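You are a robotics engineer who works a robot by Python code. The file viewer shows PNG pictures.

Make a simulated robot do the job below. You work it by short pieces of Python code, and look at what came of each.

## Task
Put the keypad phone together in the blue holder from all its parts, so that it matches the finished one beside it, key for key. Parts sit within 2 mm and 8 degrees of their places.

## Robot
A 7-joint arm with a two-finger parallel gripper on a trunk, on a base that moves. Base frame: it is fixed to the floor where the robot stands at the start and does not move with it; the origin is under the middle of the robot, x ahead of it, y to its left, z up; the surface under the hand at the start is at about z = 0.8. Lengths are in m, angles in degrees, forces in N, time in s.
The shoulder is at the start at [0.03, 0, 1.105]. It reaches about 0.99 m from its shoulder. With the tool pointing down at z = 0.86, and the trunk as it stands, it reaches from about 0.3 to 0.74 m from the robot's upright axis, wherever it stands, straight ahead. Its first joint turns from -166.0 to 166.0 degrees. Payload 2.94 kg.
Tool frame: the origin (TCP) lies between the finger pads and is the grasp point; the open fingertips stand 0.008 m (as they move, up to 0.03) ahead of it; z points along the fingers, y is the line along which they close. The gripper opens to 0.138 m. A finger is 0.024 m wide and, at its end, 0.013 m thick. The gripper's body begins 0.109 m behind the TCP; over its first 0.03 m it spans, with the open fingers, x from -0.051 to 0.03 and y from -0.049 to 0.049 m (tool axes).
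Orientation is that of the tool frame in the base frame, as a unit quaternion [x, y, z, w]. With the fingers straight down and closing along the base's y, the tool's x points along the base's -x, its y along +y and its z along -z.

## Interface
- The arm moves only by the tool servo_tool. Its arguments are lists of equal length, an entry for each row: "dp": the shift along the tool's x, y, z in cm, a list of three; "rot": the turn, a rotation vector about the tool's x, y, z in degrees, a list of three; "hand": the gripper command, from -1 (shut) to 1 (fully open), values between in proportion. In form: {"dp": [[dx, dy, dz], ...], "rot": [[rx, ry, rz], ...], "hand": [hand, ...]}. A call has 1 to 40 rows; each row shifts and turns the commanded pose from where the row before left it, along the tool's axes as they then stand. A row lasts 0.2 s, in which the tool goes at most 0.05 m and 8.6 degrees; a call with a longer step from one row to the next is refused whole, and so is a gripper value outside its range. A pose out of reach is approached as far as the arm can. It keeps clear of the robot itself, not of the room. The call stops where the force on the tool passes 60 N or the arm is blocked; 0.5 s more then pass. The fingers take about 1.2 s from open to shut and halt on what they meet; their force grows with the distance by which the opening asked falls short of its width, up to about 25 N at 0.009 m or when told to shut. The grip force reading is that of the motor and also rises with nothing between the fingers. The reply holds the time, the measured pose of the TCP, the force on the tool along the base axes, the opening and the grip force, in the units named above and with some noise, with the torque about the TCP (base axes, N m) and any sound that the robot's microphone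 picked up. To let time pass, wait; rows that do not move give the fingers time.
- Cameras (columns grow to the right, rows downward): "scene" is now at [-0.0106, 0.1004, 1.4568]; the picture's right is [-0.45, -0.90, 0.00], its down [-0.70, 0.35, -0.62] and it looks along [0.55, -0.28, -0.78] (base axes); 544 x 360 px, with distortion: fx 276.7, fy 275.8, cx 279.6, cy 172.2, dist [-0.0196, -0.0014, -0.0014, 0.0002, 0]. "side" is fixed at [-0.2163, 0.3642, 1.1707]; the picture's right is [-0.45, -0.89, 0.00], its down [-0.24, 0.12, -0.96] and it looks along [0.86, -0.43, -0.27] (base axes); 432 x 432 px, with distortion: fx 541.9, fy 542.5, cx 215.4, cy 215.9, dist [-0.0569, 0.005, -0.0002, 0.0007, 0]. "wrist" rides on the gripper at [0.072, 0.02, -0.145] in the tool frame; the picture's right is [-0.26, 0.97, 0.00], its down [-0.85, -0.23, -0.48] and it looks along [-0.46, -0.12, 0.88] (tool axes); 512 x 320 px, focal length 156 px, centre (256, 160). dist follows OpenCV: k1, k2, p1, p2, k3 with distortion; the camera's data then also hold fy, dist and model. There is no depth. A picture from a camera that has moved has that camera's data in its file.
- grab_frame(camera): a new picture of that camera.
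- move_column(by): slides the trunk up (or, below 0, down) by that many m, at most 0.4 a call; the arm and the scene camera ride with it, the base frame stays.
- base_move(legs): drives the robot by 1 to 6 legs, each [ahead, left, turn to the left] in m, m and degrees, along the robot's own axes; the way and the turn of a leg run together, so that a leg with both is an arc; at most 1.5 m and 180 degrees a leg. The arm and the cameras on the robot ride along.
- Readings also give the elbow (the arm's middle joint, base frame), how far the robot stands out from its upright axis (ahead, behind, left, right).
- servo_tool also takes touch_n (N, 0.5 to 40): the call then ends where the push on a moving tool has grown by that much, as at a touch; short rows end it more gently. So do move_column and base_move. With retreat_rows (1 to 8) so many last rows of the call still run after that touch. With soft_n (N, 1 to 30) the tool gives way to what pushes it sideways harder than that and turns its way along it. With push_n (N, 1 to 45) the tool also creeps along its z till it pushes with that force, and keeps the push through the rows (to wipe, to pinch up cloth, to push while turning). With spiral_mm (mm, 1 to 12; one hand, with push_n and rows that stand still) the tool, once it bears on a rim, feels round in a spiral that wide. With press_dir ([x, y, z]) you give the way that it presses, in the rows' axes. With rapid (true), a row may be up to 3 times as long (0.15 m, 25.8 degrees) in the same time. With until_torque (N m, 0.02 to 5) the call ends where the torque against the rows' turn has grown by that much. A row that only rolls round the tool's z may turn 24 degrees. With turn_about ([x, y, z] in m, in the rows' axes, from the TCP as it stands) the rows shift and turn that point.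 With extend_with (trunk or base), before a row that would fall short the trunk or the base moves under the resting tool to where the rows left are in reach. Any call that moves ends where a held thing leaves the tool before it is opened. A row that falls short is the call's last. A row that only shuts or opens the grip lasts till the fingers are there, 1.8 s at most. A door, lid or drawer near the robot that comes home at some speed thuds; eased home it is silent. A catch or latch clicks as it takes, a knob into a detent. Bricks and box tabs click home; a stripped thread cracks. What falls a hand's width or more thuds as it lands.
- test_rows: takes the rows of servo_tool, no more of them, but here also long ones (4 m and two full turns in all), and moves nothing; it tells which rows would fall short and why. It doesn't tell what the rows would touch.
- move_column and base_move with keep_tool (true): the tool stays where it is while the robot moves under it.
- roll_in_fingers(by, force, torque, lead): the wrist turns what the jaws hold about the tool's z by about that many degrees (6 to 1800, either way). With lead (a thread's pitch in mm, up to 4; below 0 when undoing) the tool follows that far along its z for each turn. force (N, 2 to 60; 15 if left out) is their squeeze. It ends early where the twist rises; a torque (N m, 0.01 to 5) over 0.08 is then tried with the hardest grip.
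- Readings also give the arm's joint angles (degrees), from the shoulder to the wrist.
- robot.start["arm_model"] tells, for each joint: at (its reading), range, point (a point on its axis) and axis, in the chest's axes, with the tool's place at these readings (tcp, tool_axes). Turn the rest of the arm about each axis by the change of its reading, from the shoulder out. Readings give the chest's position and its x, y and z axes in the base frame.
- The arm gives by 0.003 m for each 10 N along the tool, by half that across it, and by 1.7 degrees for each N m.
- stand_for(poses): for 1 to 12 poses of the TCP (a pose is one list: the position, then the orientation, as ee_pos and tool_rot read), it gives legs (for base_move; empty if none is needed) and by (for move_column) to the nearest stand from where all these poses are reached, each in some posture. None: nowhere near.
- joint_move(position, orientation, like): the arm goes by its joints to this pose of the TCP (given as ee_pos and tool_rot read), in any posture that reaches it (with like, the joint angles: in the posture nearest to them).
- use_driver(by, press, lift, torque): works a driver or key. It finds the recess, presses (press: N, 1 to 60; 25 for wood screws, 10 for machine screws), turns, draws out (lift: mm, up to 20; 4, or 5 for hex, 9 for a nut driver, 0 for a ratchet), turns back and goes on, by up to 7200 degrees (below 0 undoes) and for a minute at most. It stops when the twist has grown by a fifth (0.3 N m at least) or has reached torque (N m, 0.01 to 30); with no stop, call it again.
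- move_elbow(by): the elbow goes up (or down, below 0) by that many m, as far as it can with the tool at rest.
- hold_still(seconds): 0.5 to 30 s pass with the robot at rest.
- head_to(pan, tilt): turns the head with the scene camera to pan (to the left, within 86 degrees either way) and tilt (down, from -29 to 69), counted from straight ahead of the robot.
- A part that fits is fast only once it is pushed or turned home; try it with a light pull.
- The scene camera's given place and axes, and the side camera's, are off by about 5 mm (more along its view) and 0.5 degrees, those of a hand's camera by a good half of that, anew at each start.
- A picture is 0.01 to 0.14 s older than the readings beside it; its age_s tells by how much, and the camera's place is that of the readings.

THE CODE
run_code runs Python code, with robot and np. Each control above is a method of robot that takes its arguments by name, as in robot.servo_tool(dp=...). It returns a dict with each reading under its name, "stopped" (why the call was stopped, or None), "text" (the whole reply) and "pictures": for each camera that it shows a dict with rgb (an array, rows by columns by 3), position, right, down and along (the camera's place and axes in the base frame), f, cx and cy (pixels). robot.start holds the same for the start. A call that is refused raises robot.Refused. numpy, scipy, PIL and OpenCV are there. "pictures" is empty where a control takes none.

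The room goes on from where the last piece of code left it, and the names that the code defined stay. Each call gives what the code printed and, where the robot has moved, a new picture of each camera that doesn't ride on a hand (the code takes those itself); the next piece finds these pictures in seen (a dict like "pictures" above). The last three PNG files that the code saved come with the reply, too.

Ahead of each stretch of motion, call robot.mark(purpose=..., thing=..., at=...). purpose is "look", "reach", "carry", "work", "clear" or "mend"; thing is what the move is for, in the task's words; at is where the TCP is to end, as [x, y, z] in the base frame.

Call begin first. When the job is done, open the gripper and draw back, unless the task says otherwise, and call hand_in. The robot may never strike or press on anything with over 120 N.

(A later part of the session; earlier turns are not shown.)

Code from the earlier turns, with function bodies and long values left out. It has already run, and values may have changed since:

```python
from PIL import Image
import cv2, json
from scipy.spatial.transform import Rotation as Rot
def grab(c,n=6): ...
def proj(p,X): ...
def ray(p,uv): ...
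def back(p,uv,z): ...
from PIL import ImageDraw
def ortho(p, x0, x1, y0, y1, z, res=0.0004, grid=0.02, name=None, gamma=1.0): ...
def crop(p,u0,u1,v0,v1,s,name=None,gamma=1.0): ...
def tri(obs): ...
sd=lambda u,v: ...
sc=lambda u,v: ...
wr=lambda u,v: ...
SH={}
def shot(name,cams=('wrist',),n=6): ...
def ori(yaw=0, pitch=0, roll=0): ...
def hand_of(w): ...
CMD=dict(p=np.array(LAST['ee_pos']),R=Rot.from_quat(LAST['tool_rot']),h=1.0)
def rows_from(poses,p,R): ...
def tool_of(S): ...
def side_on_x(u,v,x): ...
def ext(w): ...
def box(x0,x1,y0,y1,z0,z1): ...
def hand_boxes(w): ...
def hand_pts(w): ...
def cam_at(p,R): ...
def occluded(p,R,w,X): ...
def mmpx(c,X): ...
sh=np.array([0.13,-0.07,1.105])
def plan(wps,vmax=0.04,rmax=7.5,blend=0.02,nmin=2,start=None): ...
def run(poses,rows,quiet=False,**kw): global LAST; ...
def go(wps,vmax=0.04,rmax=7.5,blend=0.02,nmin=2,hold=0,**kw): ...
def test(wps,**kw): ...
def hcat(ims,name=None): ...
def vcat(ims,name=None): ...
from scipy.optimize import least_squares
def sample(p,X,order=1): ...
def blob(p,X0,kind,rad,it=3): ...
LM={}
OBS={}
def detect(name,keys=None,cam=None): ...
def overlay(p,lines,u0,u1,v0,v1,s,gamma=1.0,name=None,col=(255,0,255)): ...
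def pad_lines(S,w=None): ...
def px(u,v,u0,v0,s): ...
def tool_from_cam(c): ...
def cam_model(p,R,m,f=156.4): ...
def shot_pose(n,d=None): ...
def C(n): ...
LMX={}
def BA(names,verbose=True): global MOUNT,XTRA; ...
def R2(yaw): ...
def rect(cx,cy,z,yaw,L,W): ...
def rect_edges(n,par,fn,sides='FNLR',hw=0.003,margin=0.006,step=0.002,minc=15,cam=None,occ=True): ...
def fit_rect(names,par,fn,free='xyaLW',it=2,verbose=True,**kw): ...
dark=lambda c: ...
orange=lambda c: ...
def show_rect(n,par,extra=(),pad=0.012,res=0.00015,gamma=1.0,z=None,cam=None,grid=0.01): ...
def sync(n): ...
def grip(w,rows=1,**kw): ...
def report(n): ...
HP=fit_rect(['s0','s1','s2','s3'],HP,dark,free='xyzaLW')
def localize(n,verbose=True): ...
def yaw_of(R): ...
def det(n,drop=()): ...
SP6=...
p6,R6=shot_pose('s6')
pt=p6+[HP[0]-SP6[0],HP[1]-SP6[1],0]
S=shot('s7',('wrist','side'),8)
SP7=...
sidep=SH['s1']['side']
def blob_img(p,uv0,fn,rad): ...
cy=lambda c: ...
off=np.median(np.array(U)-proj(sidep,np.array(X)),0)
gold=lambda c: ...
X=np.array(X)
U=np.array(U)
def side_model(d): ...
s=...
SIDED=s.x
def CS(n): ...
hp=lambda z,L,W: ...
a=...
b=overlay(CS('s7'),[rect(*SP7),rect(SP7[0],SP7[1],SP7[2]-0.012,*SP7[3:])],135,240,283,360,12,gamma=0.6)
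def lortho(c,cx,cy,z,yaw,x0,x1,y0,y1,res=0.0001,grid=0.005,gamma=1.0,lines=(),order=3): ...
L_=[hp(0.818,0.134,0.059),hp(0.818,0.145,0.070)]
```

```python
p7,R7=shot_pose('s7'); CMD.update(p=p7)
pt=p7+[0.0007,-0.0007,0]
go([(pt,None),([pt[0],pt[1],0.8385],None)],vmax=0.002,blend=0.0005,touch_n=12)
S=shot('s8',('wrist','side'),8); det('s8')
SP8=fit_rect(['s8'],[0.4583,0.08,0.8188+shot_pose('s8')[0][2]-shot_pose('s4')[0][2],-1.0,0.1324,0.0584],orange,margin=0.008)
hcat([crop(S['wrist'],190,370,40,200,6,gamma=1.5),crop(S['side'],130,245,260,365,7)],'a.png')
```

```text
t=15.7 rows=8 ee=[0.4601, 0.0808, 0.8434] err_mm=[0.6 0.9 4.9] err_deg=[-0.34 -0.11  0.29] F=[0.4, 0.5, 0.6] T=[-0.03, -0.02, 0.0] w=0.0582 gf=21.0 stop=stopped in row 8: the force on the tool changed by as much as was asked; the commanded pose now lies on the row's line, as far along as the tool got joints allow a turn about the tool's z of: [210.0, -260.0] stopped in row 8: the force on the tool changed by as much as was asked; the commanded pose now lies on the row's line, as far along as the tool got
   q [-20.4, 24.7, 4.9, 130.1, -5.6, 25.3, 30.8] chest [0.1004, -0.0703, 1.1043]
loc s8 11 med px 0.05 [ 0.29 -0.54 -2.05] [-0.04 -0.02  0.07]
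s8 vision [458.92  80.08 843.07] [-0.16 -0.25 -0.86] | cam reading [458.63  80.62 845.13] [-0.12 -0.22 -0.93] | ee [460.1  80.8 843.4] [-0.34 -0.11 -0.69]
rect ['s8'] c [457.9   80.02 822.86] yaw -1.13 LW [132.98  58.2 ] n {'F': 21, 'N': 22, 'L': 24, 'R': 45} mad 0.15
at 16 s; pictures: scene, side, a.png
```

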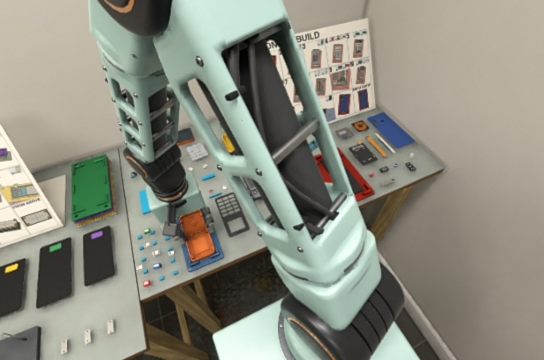

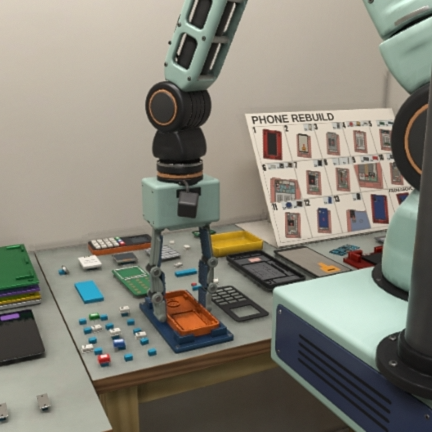

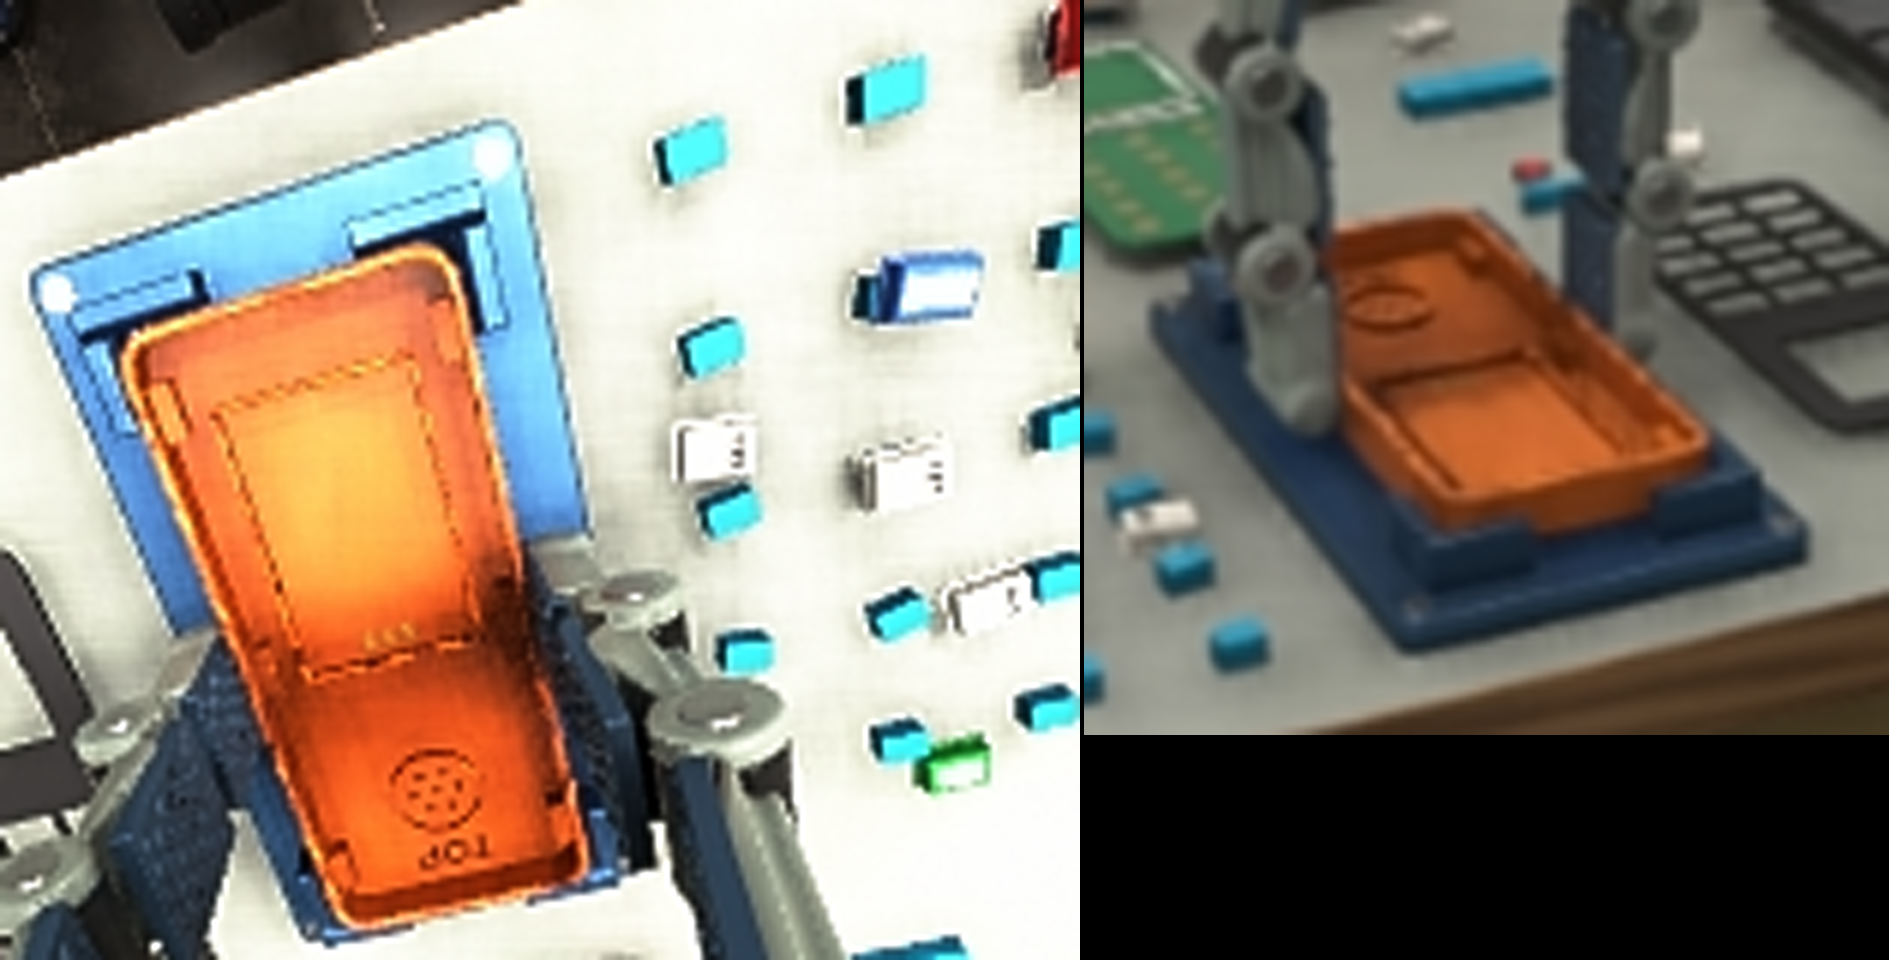

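```python
from scipy.optimize import minimize
T=np.array([[x,y,0.818] for x in(0.806,0.856) for y in(0.066,0.12)])
def cost(v,w=0.064,show=False):
    p=v[:3]; Rr=ori(*v[3:]*100); hp_=p+Rr.apply(hand_pts(w)); c=cam_at(p,Rr)
    zmin=np.where(hp_[:,1]>0.235,0.865,np.where(hp_[:,0]>0.785,0.842,0.833))
    pen=np.clip(zmin-hp_[:,2],0,None).max()+np.clip(hp_[:,0]-0.852,0,None).max()+max(0,np.linalg.norm(p+Rr.apply([0,0,-0.272])-sh)-0.70)
    dep=((T-c['position'])@c['along']).min()
    if dep<0.02: return 10-dep
    uv=proj(c,T); pen+=1e-3*(max(0,8-uv.min())+max(0,uv[:,0].max()-504))+0.02*occluded(p,Rr,w,T).sum()
    m=mmpx(c,T)
    if show: print(p.round(3),(v[3:]*100).round(0),m.round(2).tolist(),uv.round(0).tolist(),round(pen,4),c['position'].round(3))
    return m.mean()+100*pen+0.0002*abs(v[3]*100-90)+0.001*np.hypot(v[4],v[5])*100
for v0 in([0.78,0.195,0.875,0.6,0.4,0.15],[0.745,0.18,0.875,0.9,0.3,0.15],[0.76,0.18,0.87,0.9,0.45,0.0],[0.73,0.18,0.865,0.9,0.0,0.0]):
    s=minimize(cost,v0,method='Nelder-Mead',options=dict(maxfev=1500,xatol=1e-4,initial_simplex=np.array(v0)+np.vstack([np.zeros(6),np.diag([.01,.01,.01,.1,.1,.1])])))
    print(round(s.fun,3),end=' '); cost(s.x,show=True)
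SH_C=np.array([0.4581,0.0800]); SH_YAW=-1.03
hcat([lortho(C('s8'),*SH_C,z,SH_YAW,-0.07,0.07,-0.034,0.034,0.00012,grid=0.01,gamma=1.2) for z in(0.8228,0.8180,0.8130)],'a.png')
```

```text
0.711 [0.785 0.195 0.881] [65. 43. 19.] [[0.51, 0.25], [0.91, 0.67], [0.74, 0.28], [1.25, 0.66]] [[55.0, 9.0], [163.0, 82.0], [8.0, 77.0], [123.0, 118.0]] 0.0 [0.745 0.047 0.938]
0.719 [0.741 0.197 0.873] [84. 23. 13.] [[0.67, 0.36], [1.0, 0.69], [0.75, 0.32], [1.12, 0.62]] [[81.0, 9.0], [148.0, 90.0], [8.0, 41.0], [97.0, 112.0]] 0.0 [0.741 0.073 0.98 ]
0.742 [0.751 0.17  0.871] [100.  46.   1.] [[0.56, 0.31], [1.16, 0.71], [0.67, 0.23], [1.35, 0.57]] [[122.0, 8.0], [176.0, 89.0], [10.0, 22.0], [113.0, 99.0]] 0.0 [0.761 0.014 0.92 ]
0.725 [0.713 0.158 0.869] [108.  28.   6.] [[0.69, 0.39], [1.11, 0.71], [0.69, 0.27], [1.14, 0.54]] [[113.0, 17.0], [149.0, 96.0], [8.0, 8.0], [81.0, 97.0]] 0.0 [0.75  0.032 0.966]
at 16 s; pictures: a.png
```

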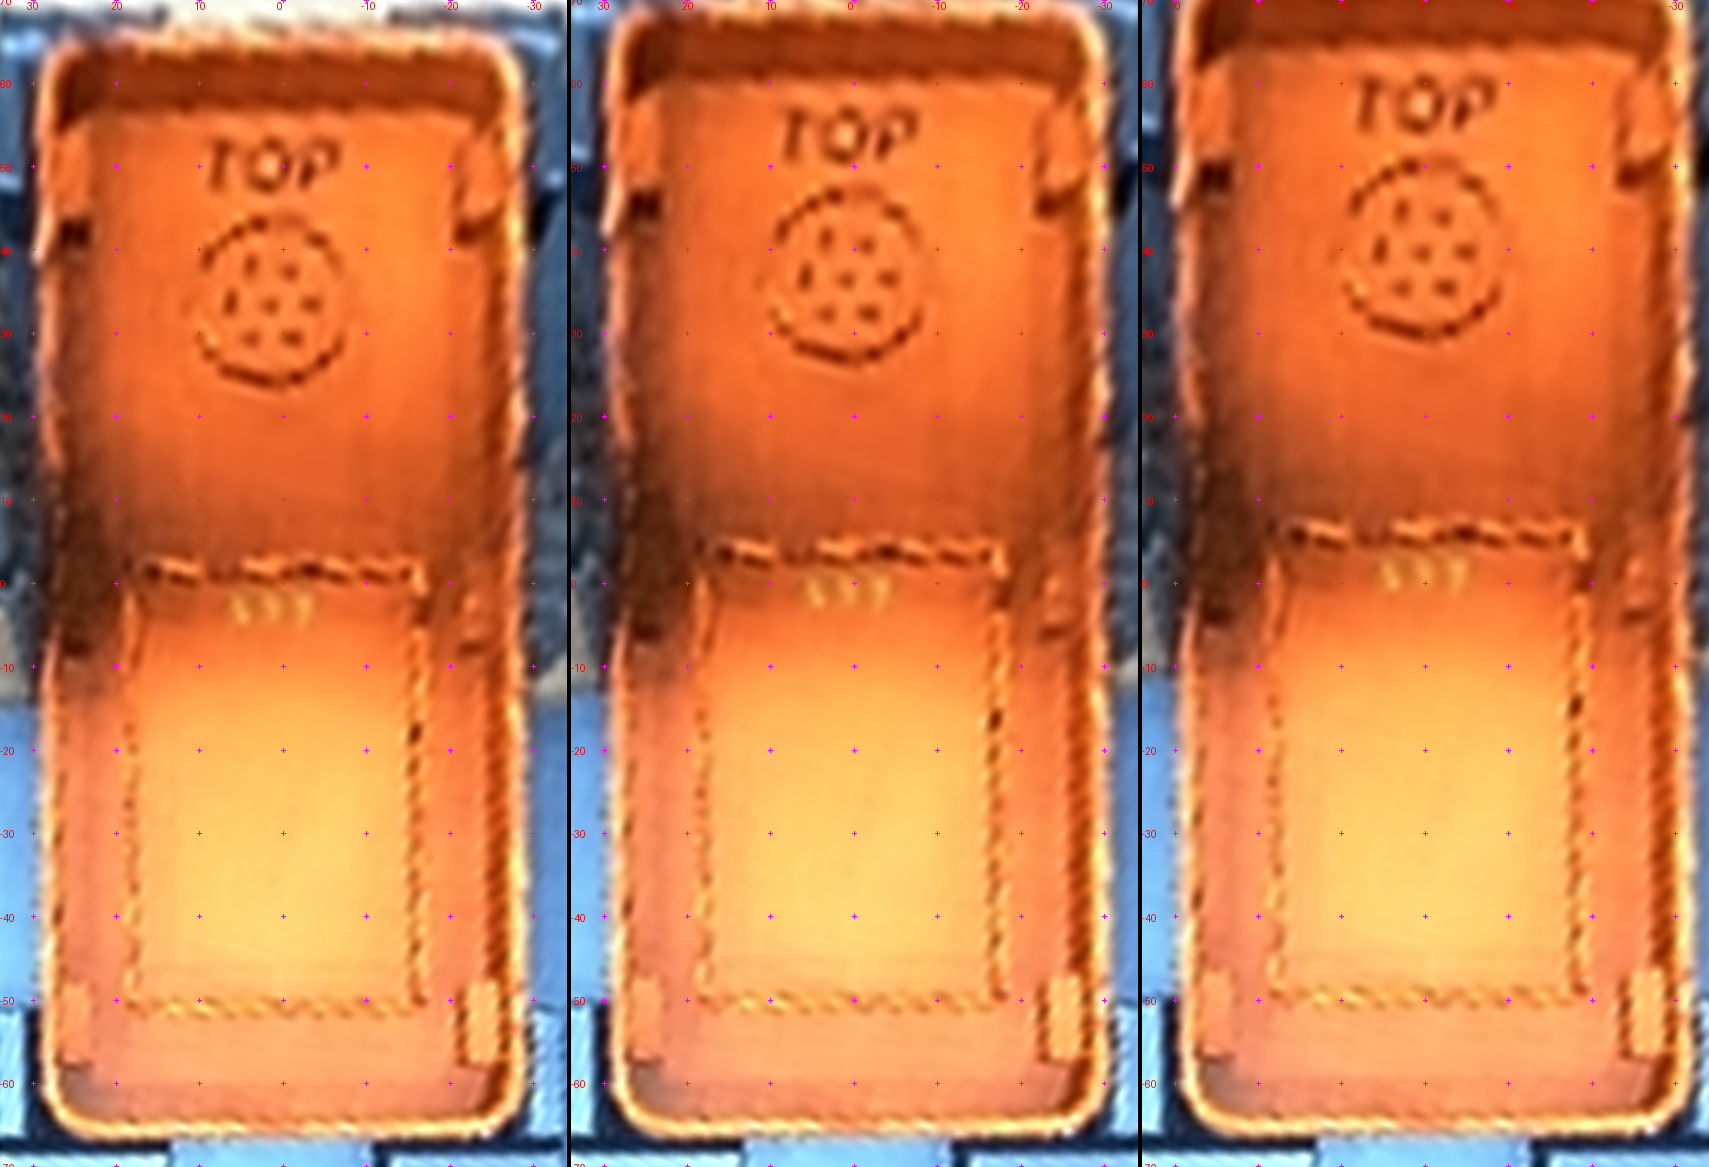

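```python
p8,R8=shot_pose('s8'); CMD.update(p=p8,R=ori(-0.9))
robot.mark(purpose='clear',thing='orange back shell',at=[0.459,0.08,0.875])
v=np.array([0.741,0.192,0.874,0.84,0.24,0.13]); cost(v,show=True)
wp=[(p8+[0,0,0.04],None,hand_of(0.067)),([0.66,0.165,0.90],ori(60,14,8),hand_of(0.066)),(v[:3],ori(*v[3:]*100),hand_of(0.066))]
print(test(wp))
grip(0.067)
robot.mark(purpose='look',thing='keys of the finished phone, on the way to the battery',at=v[:3].tolist())
go(wp,blend=0.025)
S=shot('s9',('wrist','side'),16)
crop(S['wrist'],0,512,0,320,3,'a.png',gamma=1.5)
lortho(C('s9'),0.83,0.088,0.818,-90,-0.04,0.04,-0.035,0.035,0.00006,grid=0.01,gamma=1.5).save('b.png')
```

```text
[0.741 0.192 0.874] [84. 24. 13.] [[0.69, 0.37], [1.02, 0.72], [0.77, 0.34], [1.16, 0.64]] [[86.0, 18.0], [151.0, 94.0], [15.0, 49.0], [101.0, 116.0]] 0.001 [0.741 0.066 0.978]
every row is in reach
t=16.4 rows=1 ee=[0.4596, 0.0803, 0.8434] err_mm=[0.7 0.2 0.3] err_deg=[ 0.23 -0.46  0.1 ] F=[0.4, -0.2, 0.6] T=[0.01, 0.01, 0.01] w=0.0668 gf=0.1 stop=None mean force: [0.07, 0.1, 0.1] joints allow a turn about the tool's z of: [210.0, -260.0]
t=20.0 rows=16 ee=[0.7417, 0.1924, 0.8761] err_mm=[0.7 0.4 2.1] err_deg=[-0.25 -0.38  0.17] F=[-0.6, 0.6, -0.2] T=[0.03, -0.02, 0.02] w=0.0668 gf=0.1 stop=None joints allow a turn about the tool's z of: [260.0, -110.0]
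   q [1.3, 69.3, 37.1, 48.4, -8.2, 71.4, -69.1] chest [0.1003, -0.0703, 1.1044]
at 20 s; pictures: scene, side, a.png, b.png
```

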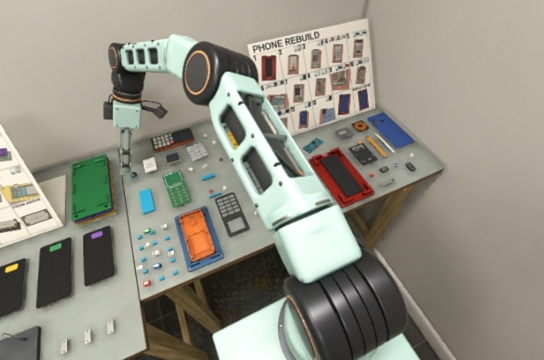

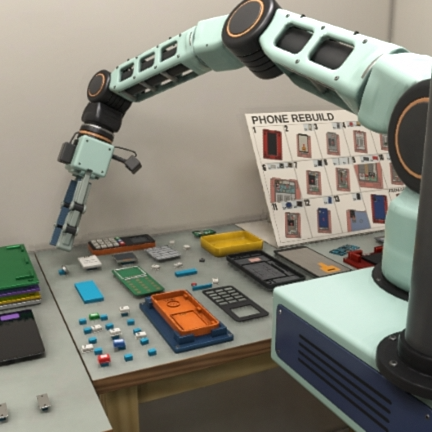

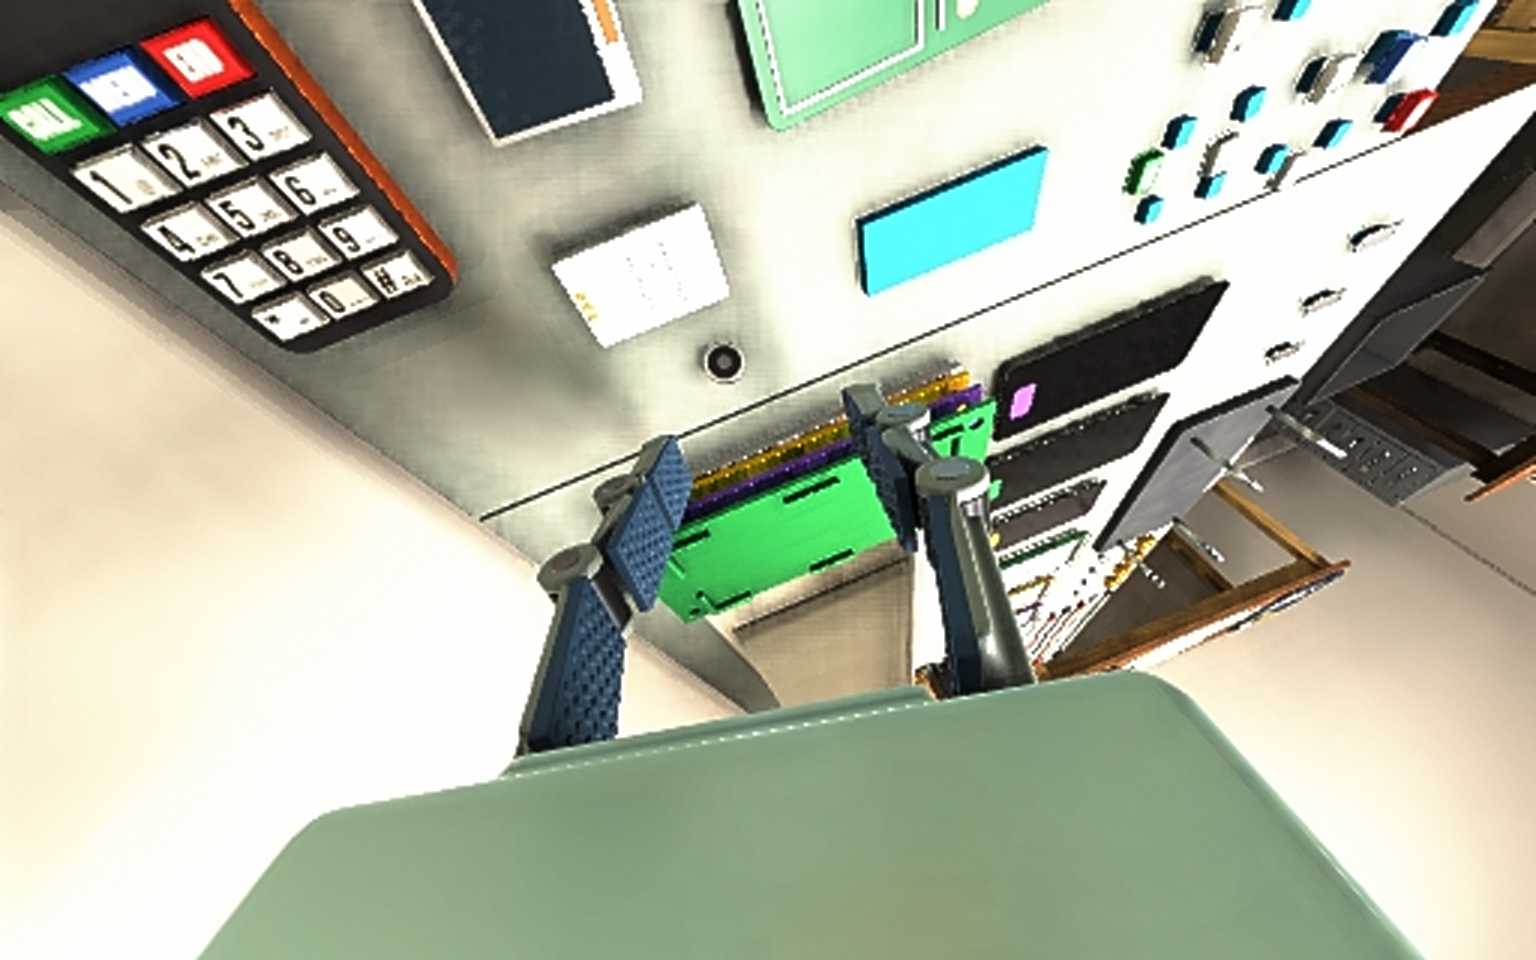

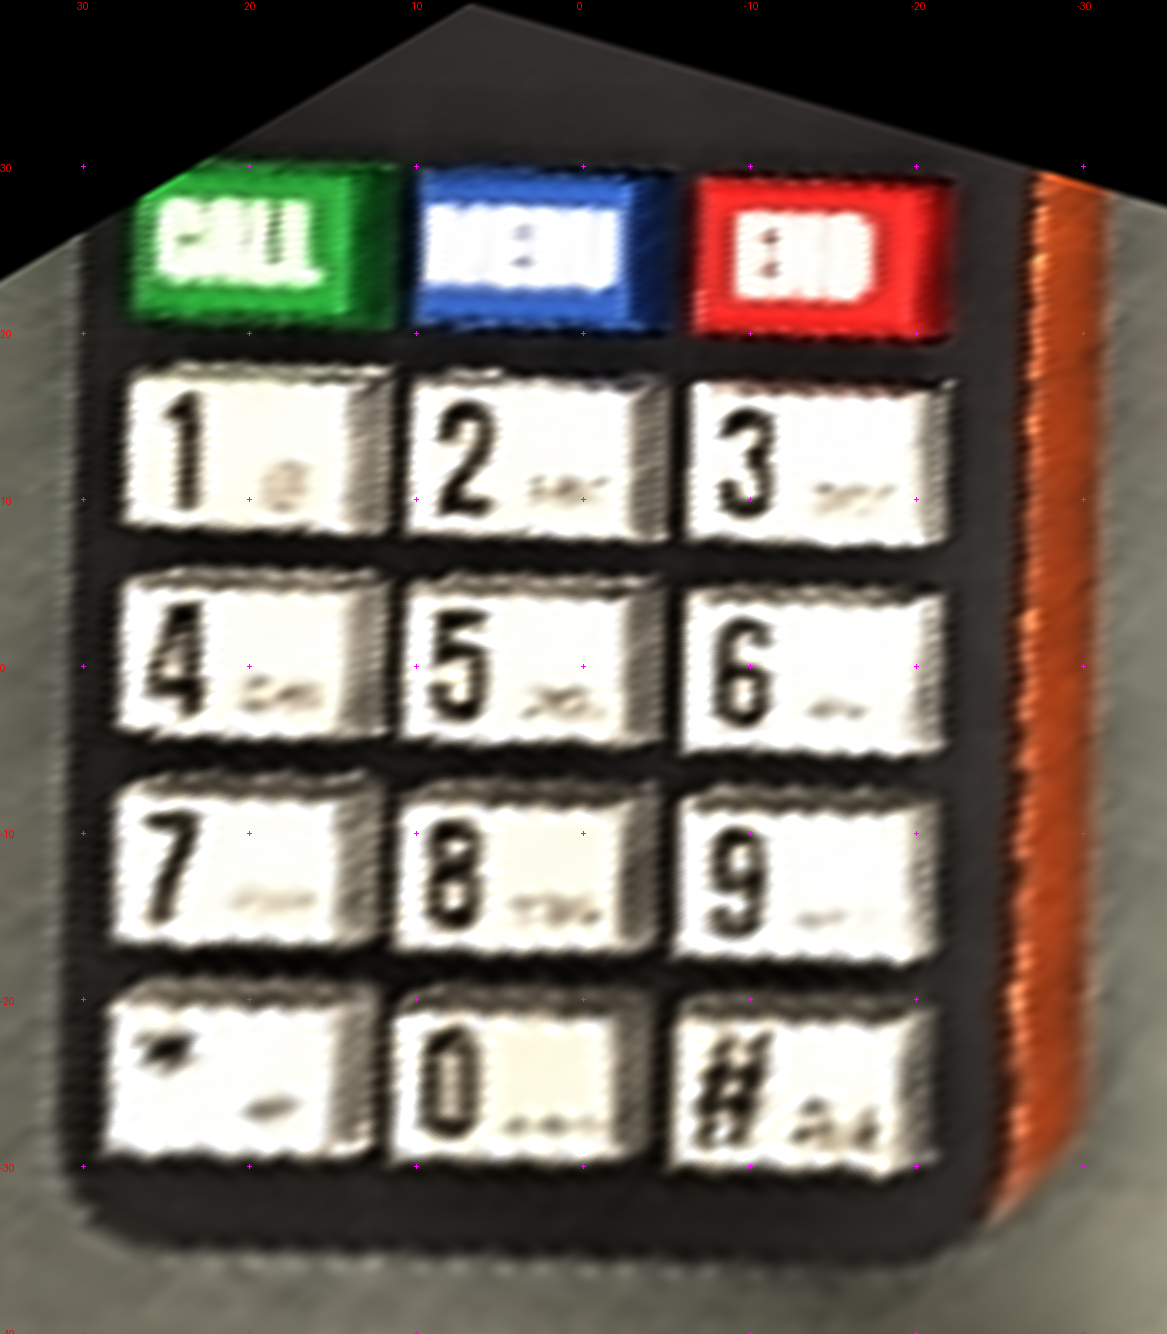

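```python
det('s9',drop=[k for k in LMX if k.startswith('pad')]); print(list(OBS['s9']))
hcat([lortho(C(n),0.752,0.146,0.811,0,-0.036,0.036,-0.026,0.026,0.0001,grid=0.01,gamma=g) for n,g in(('s9',2),('s3',3),('s4',3))],'a.png')
def around(c,X,r,s,gamma=1.0,lines=()):
    u,v=proj(c,np.array(X)).round().astype(int); H_,W_=c['rgb'].shape[:2]
    u0,v0=max(0,u-r),max(0,v-r)
    return overlay(c,lines,u0,min(W_,u+r),v0,min(H_,v+r),s,gamma)
sp=[0.735,0.196,0.809]
vcat([hcat([around(C(n),sp,14,16,1.2) for n in('s9','s3','s4','s2')]),hcat([around(CS('s9'),sp,14,16),around(CS('s1'),sp,14,16),around(SH['s1']['scene'],sp,14,16),around(C('s0'),sp,14,16)])],'b.png')
```

```text
loc s9 6 med px 0.08 [-0.53  0.18  0.34] [0.   0.03 0.01]
s9 vision [740.29 193.04 877.19] [ 27.75 -10.09  85.27] | cam reading [740.82 192.86 876.85] [ 27.72 -10.12  85.27] | ee [741.7 192.4 876.1] [ 27.62 -10.18  85.29]
['st10', 'st20', 'st30', 'st31', 'st40', 'st41']
at 20 s; pictures: a.png, b.png
```

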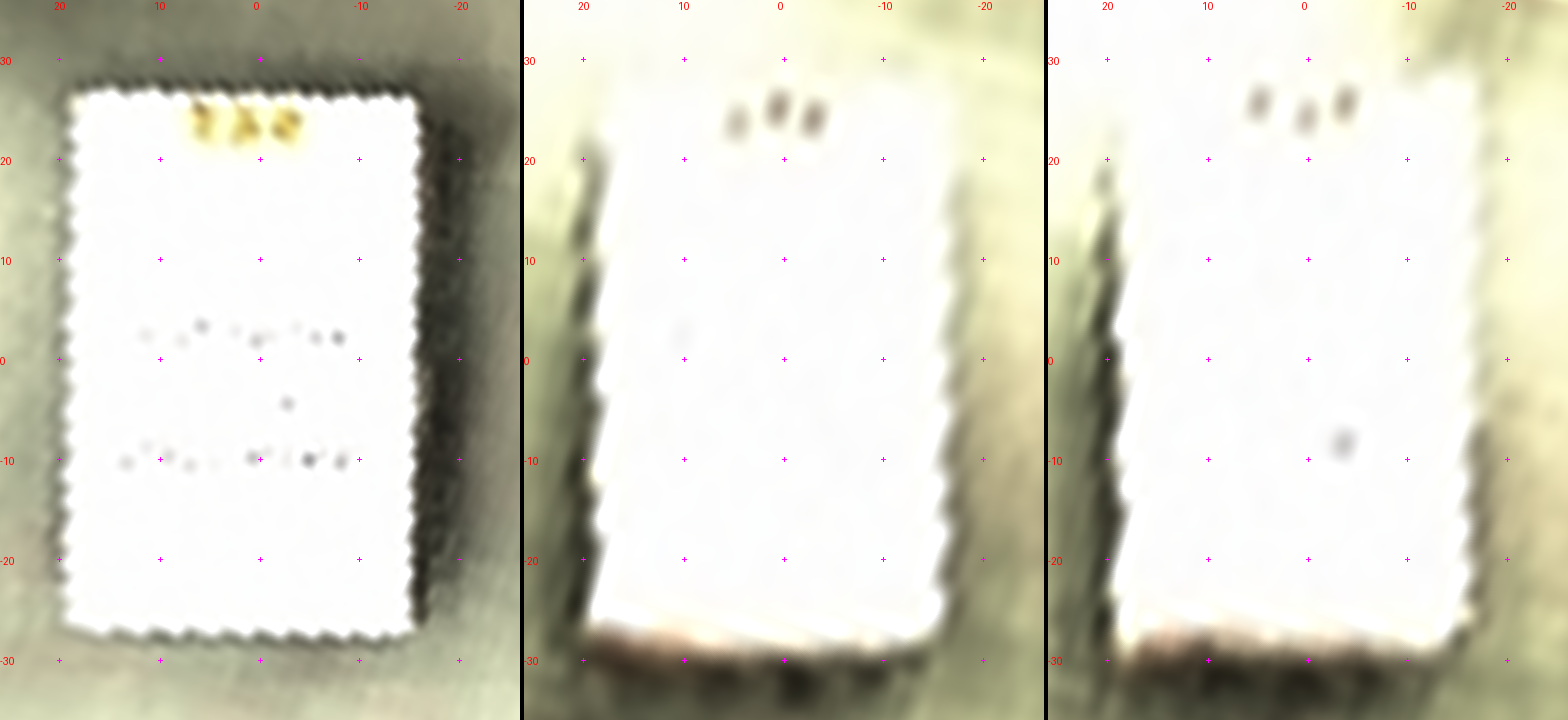

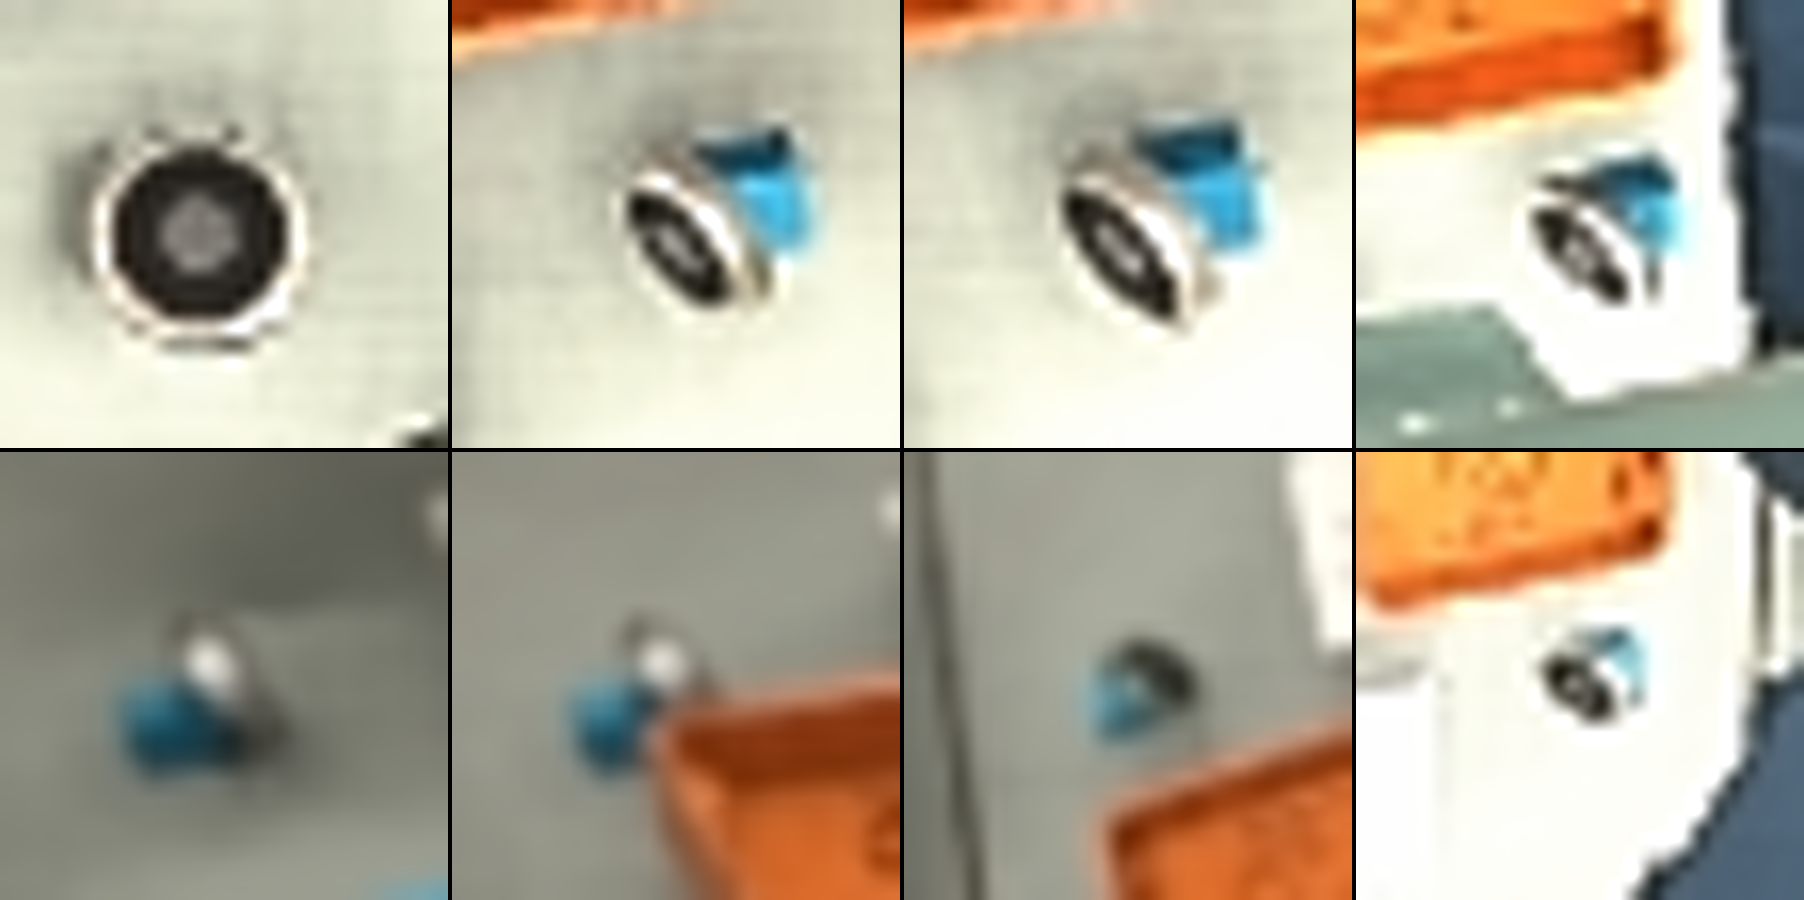

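```python
def sync(n,g=0.15):
    p,R=shot_pose(n); d=(p-CMD['p'])*1000; a=(R*CMD['R'].inv()).as_rotvec(); CMD.update(p=p,R=Rot.from_rotvec(a*g)*CMD['R']); print('sync',d.round(2),np.degrees(a).round(2))
bright=lambda c:c.min(-1)
BP=fit_rect(['s9'],[0.7517,0.1475,0.8115,-0.7,0.054,0.035],bright,margin=0.004,minc=8)
CMD['R']=Rot.from_rotvec(np.radians([-0.04,-0.30,0.05]))*CMD['R']; sync('s9',0)
g=np.array([BP[0],BP[1],0.8385])
robot.mark(purpose='reach',thing='battery',at=g.tolist())
Rg=ori(90+BP[3])
go([(g+[0,0.002,0.026],Rg,hand_of(0.064)),(g,Rg,None)],vmax=0.014,rmax=6,blend=0.012)
S=shot('s10',('wrist','side'),8); det('s10',drop=[k for k in LMX if k.startswith('pad') and k[3] in '34']); print(list(OBS['s10']))
BP2=fit_rect(['s10'],BP,bright,margin=0.004,minc=8)
crop(S['wrist'],0,512,0,320,3,'a.png',gamma=1.5)
hcat([overlay(C('s10'),pad_lines(S)+[rect(*BP)],205,310,95,190,9),crop(S['side'],55,135,210,290,10)],'b.png')
```

```text
rect ['s9'] c [751.67 147.57 811.5 ] yaw -1.12 LW [53.88 34.79] n {'F': 14, 'N': 14, 'L': 23, 'R': 23} mad 0.07
sync [-0.71  1.04  3.19] [-0.18  0.06  0.14]
t=22.2 rows=9 ee=[0.7514, 0.1464, 0.8373] err_mm=[-0.3 -1.2 -1.2] err_deg=[ 0.08 -0.08  0.15] F=[0.0, 0.2, -0.6] T=[0.0, -0.01, -0.02] w=0.0643 gf=0.0 stop=None joints allow a turn about the tool's z of: [260.0, -120.0]
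   q [-8.5, 63.6, 23.3, 56.7, -23.2, 63.5, -58.9] chest [0.1004, -0.0704, 1.1044]
loc s10 13 med px 0.06 [-1.04 -0.1  -0.11] [-0.17 -0.12 -0.03]
s10 vision [749.98 147.13 837.72] [-0.18  0.04 89.02] | cam reading [751.02 147.23 837.83] [ 0.05  0.   89.04] | ee [751.4 146.4 837.3] [ 0.   -0.13 89.03]
['pad00', 'pad01', 'pad02', 'pad10', 'pad11', 'pad12', 'pad20', 'pad21', 'pad22', 'st30', 'st31', 'st40', 'st41']
rect ['s10'] c [750.36 148.43 811.5 ] yaw -0.83 LW [53.63 34.7 ] n {'F': 14, 'N': 14, 'L': 23, 'R': 23} mad 0.1
at 22 s; pictures: scene, side, a.png, b.png
```

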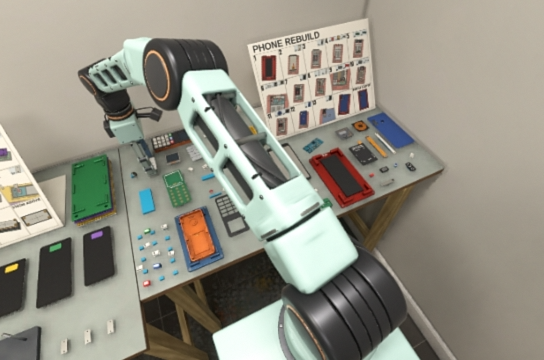

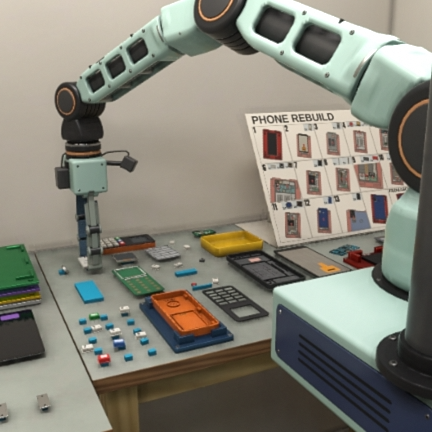

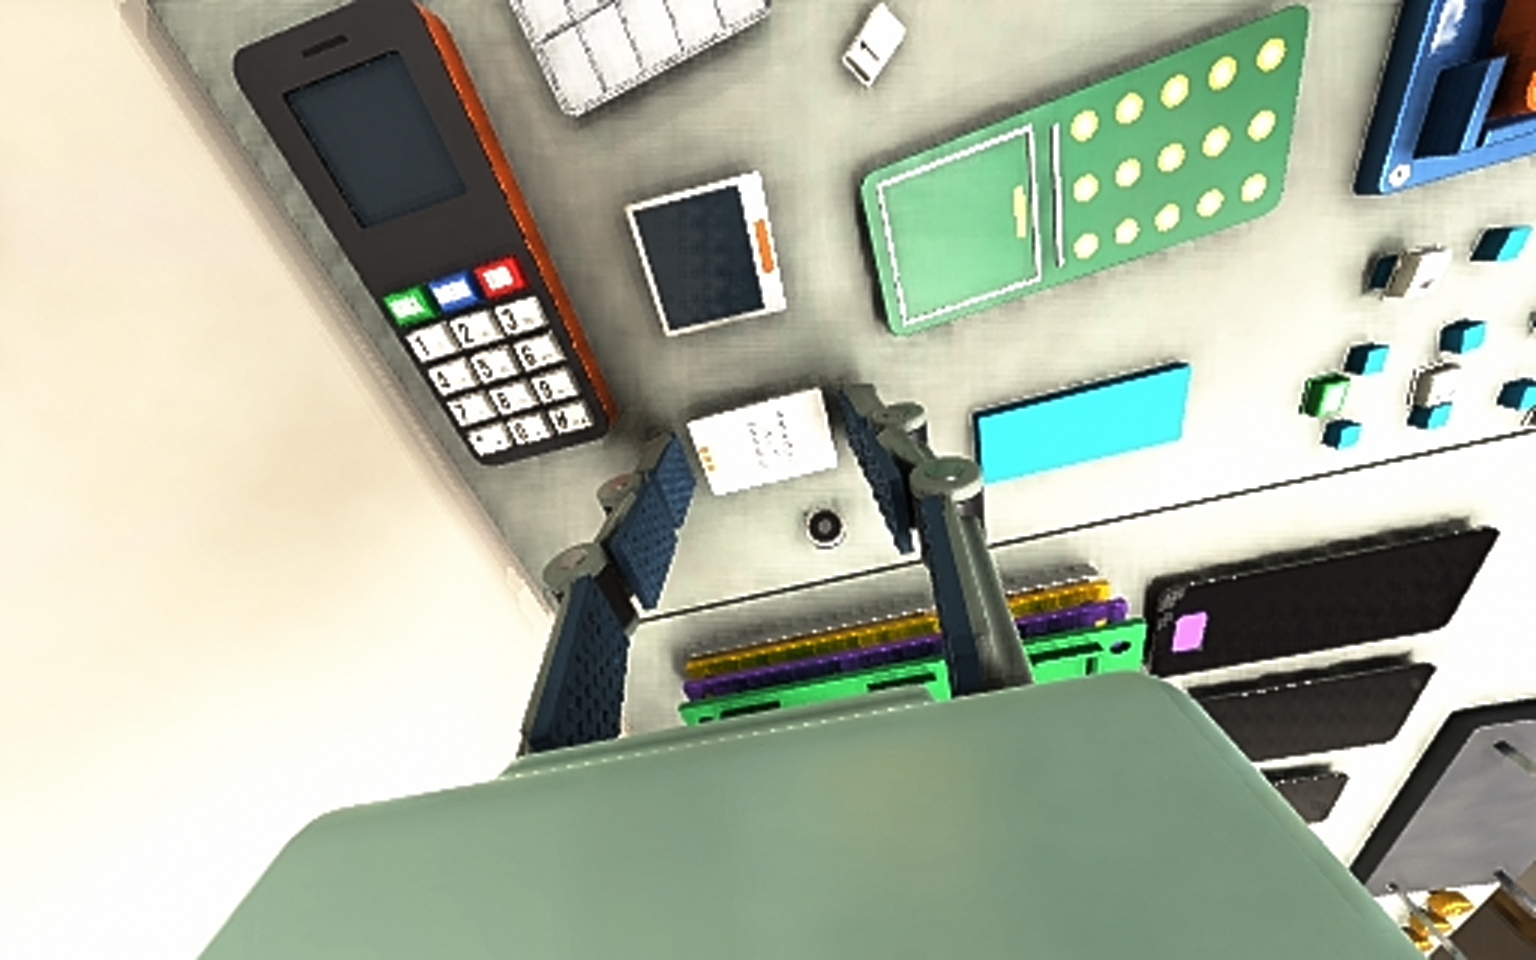

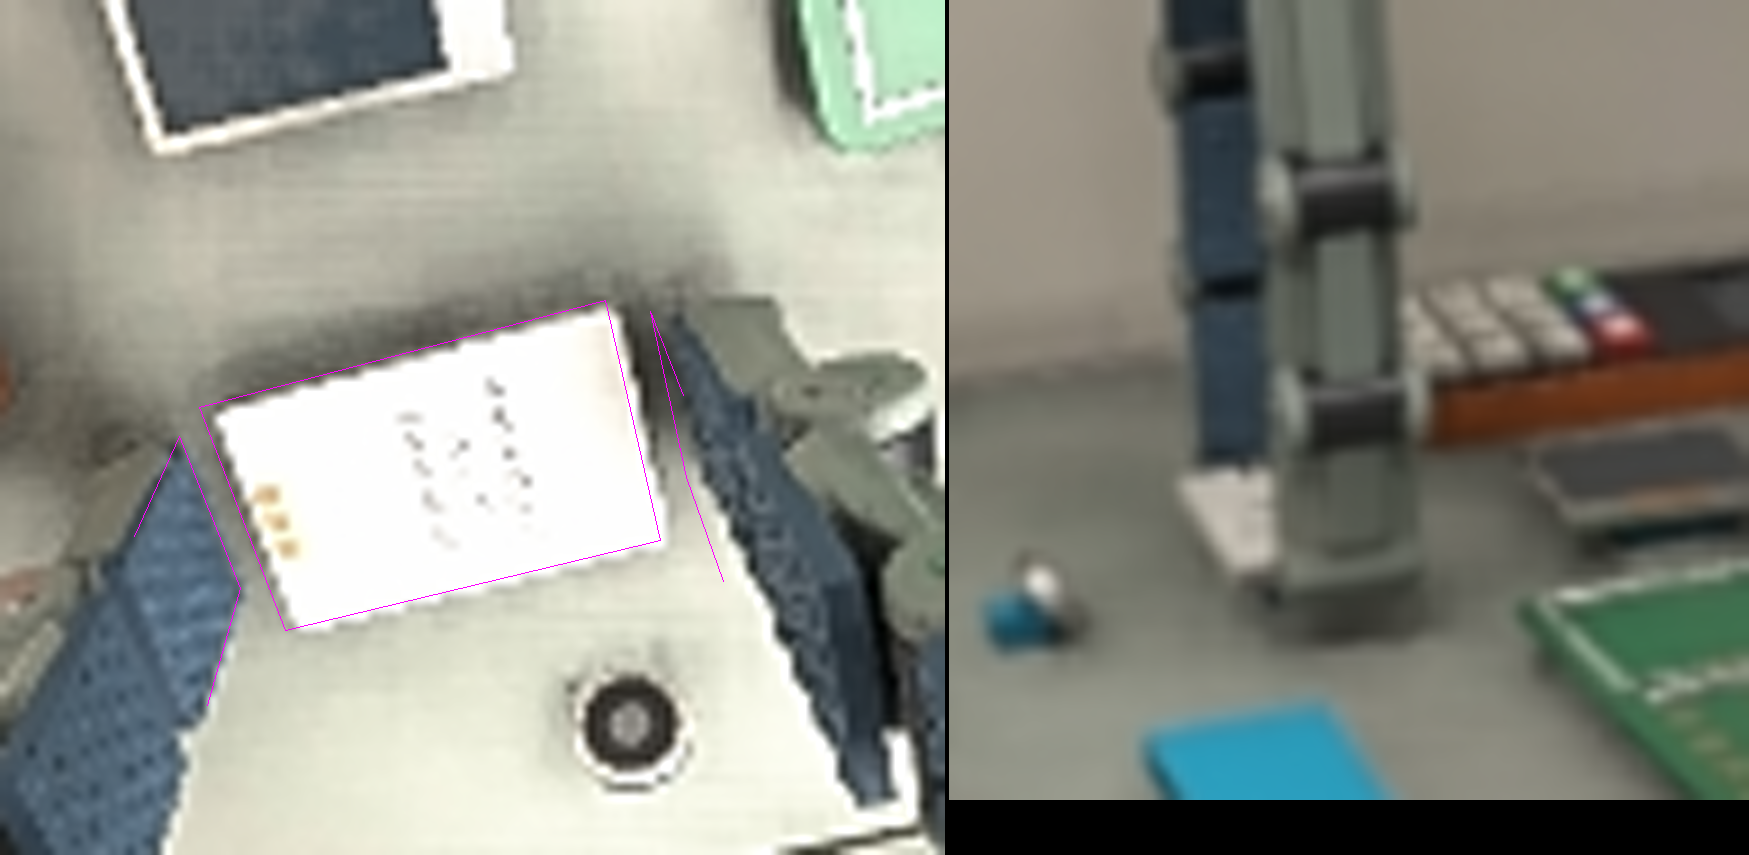

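```python
sync('s10')
grip(0.046)
S=shot('s11',('wrist','side'),8); det('s11',drop=[k for k in LMX if k.startswith('pad') and k[3] in '34'])
def pad_lines(n,w=None):
    w=SH[n]['w'] if w is None else w; e=ext(w); p,R=shot_pose(n)
    return [p+R.apply([[0.012,s*w/2,e-0.03],[0.012,s*w/2,e],[-0.012,s*w/2,e],[-0.012,s*w/2,e-0.03]]) for s in(1,-1)]
# re-detect with the calibrated camera (pads at their true height), then adjust all together
for k in LMX: LM[k]=(LM[k][0],LMX[k].copy(),LM[k][2])
for k in('stA','stB','stC'): LM.pop(k,None)
for n in('s9','s10','s11'): detect(n,cam=C(n)); print(n,list(OBS[n]))
BA(['s0','s1','s2','s3','s4','s5','s6','s7','s8','s9','s10','s11'])
BP3=fit_rect(['s11'],BP2,bright,margin=0.004,minc=8); report('s11')
hcat([overlay(C('s11'),pad_lines('s11')+[rect(*BP3)],205,310,95,190,9),overlay(C('s10'),pad_lines('s10'),205,310,95,190,9)],'b.png')
```

```text
sync [-1.68 -0.44 -0.78] [-0.14 -0.09  0.14]
t=22.7 rows=1 ee=[0.7516, 0.1468, 0.8372] err_mm=[ 1.6 -0.3 -0.5] err_deg=[ 0.1  -0.07  0.13] F=[-0.4, 0.1, 0.4] T=[0.0, 0.0, -0.05] w=0.0528 gf=17.5 stop=None mean force: [0.02, 0.04, -0.17] joints allow a turn about the tool's z of: [260.0, -120.0]
loc s11 13 med px 0.05 [-1.   -0.26 -0.13] [-0.1  -0.16 -0.04]
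s11 vision [750.3  147.46 837.69] [-0.15 -0.04 89.  ] | cam reading [751.3  147.72 837.82] [ 0.05  0.01 89.04] | ee [751.6 146.8 837.2] [ 0.   -0.13 89.03]
s9 ['st10', 'st20', 'st30', 'st31', 'st40', 'st41']
s10 ['pad00', 'pad01', 'pad02', 'pad10', 'pad11', 'pad12', 'pad20', 'pad21', 'pad22', 'pad30', 'pad31', 'pad32', 'pad40', 'pad41', 'pad42', 'st30', 'st31', 'st40', 'st41']
s11 ['pad00', 'pad01', 'pad02', 'pad10', 'pad11', 'pad12', 'pad20', 'pad21', 'pad22', 'pad30', 'pad31', 'pad32', 'pad40', 'pad41', 'pad42', 'st30', 'st31', 'st40', 'st41']
mount mm [0.36 1.72 1.39] +- [0.33 0.34 0.94] deg [-0.14 -0.    0.42] +- [0.07 0.07 0.08] gap/ext/halfw mm [ 1.52  0.74 -0.19]
stand z 0.80573 pad z 0.80779 finger res [-0.4  0.2  0.2  0.3 -0.2  0.1 -0.5  0.1 -0.5 -0.  -0.1 -0.  -0.3 -0.1 -0.  -0.3]
s0 17 rms px 0.1 [-0.1  -0.23  0.1 ] [-0.06  0.02 -0.08]
s1 12 rms px 0.1 [0.03 0.06 0.12] [ 0.13 -0.   -0.05]
s2 25 rms px 0.07 [0.68 1.09 0.4 ] [ 0.04 -0.15 -0.03]
s3 15 rms px 0.05 [-0.21  0.19  0.12] [0.01 0.05 0.05]
s4 15 rms px 0.05 [-0.03 -0.1  -0.14] [ 0.02 -0.01  0.02]
s5 15 rms px 0.05 [-0.08 -0.17 -0.09] [-0.03 -0.01  0.04]
s6 13 rms px 0.05 [ 0.42 -0.08  0.48] [ 0.03 -0.11 -0.01]
s7 12 rms px 0.08 [-0.07  0.55 -0.82] [0.02 0.09 0.08]
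s8 11 rms px 0.05 [ 0.02 -0.22 -1.14] [-0.09  0.05  0.03]
s9 6 rms px 0.07 [-0.11  0.1   0.12] [ 0.01  0.04 -0.05]
s10 19 rms px 0.07 [-0.03 -0.12  0.05] [-0.06 -0.    0.01]
s11 19 rms px 0.08 [-0.13 -0.27 -0.08] [ 0.01 -0.05 -0.01]
rect ['s11'] c [825.28 146.9  811.5 ] yaw -0.78 LW [53.63 34.56] n {'F': 0, 'N': 0, 'L': 18, 'R': 19} mad 0.2
s11 vision [751.17 147.45 837.74] [ 0.03 -0.04 89.04] | cam reading [751.3  147.72 837.82] [ 0.05  0.01 89.04] | ee [751.6 146.8 837.2] [ 0.   -0.13 89.03]
at 23 s; pictures: scene, side, b.png
```

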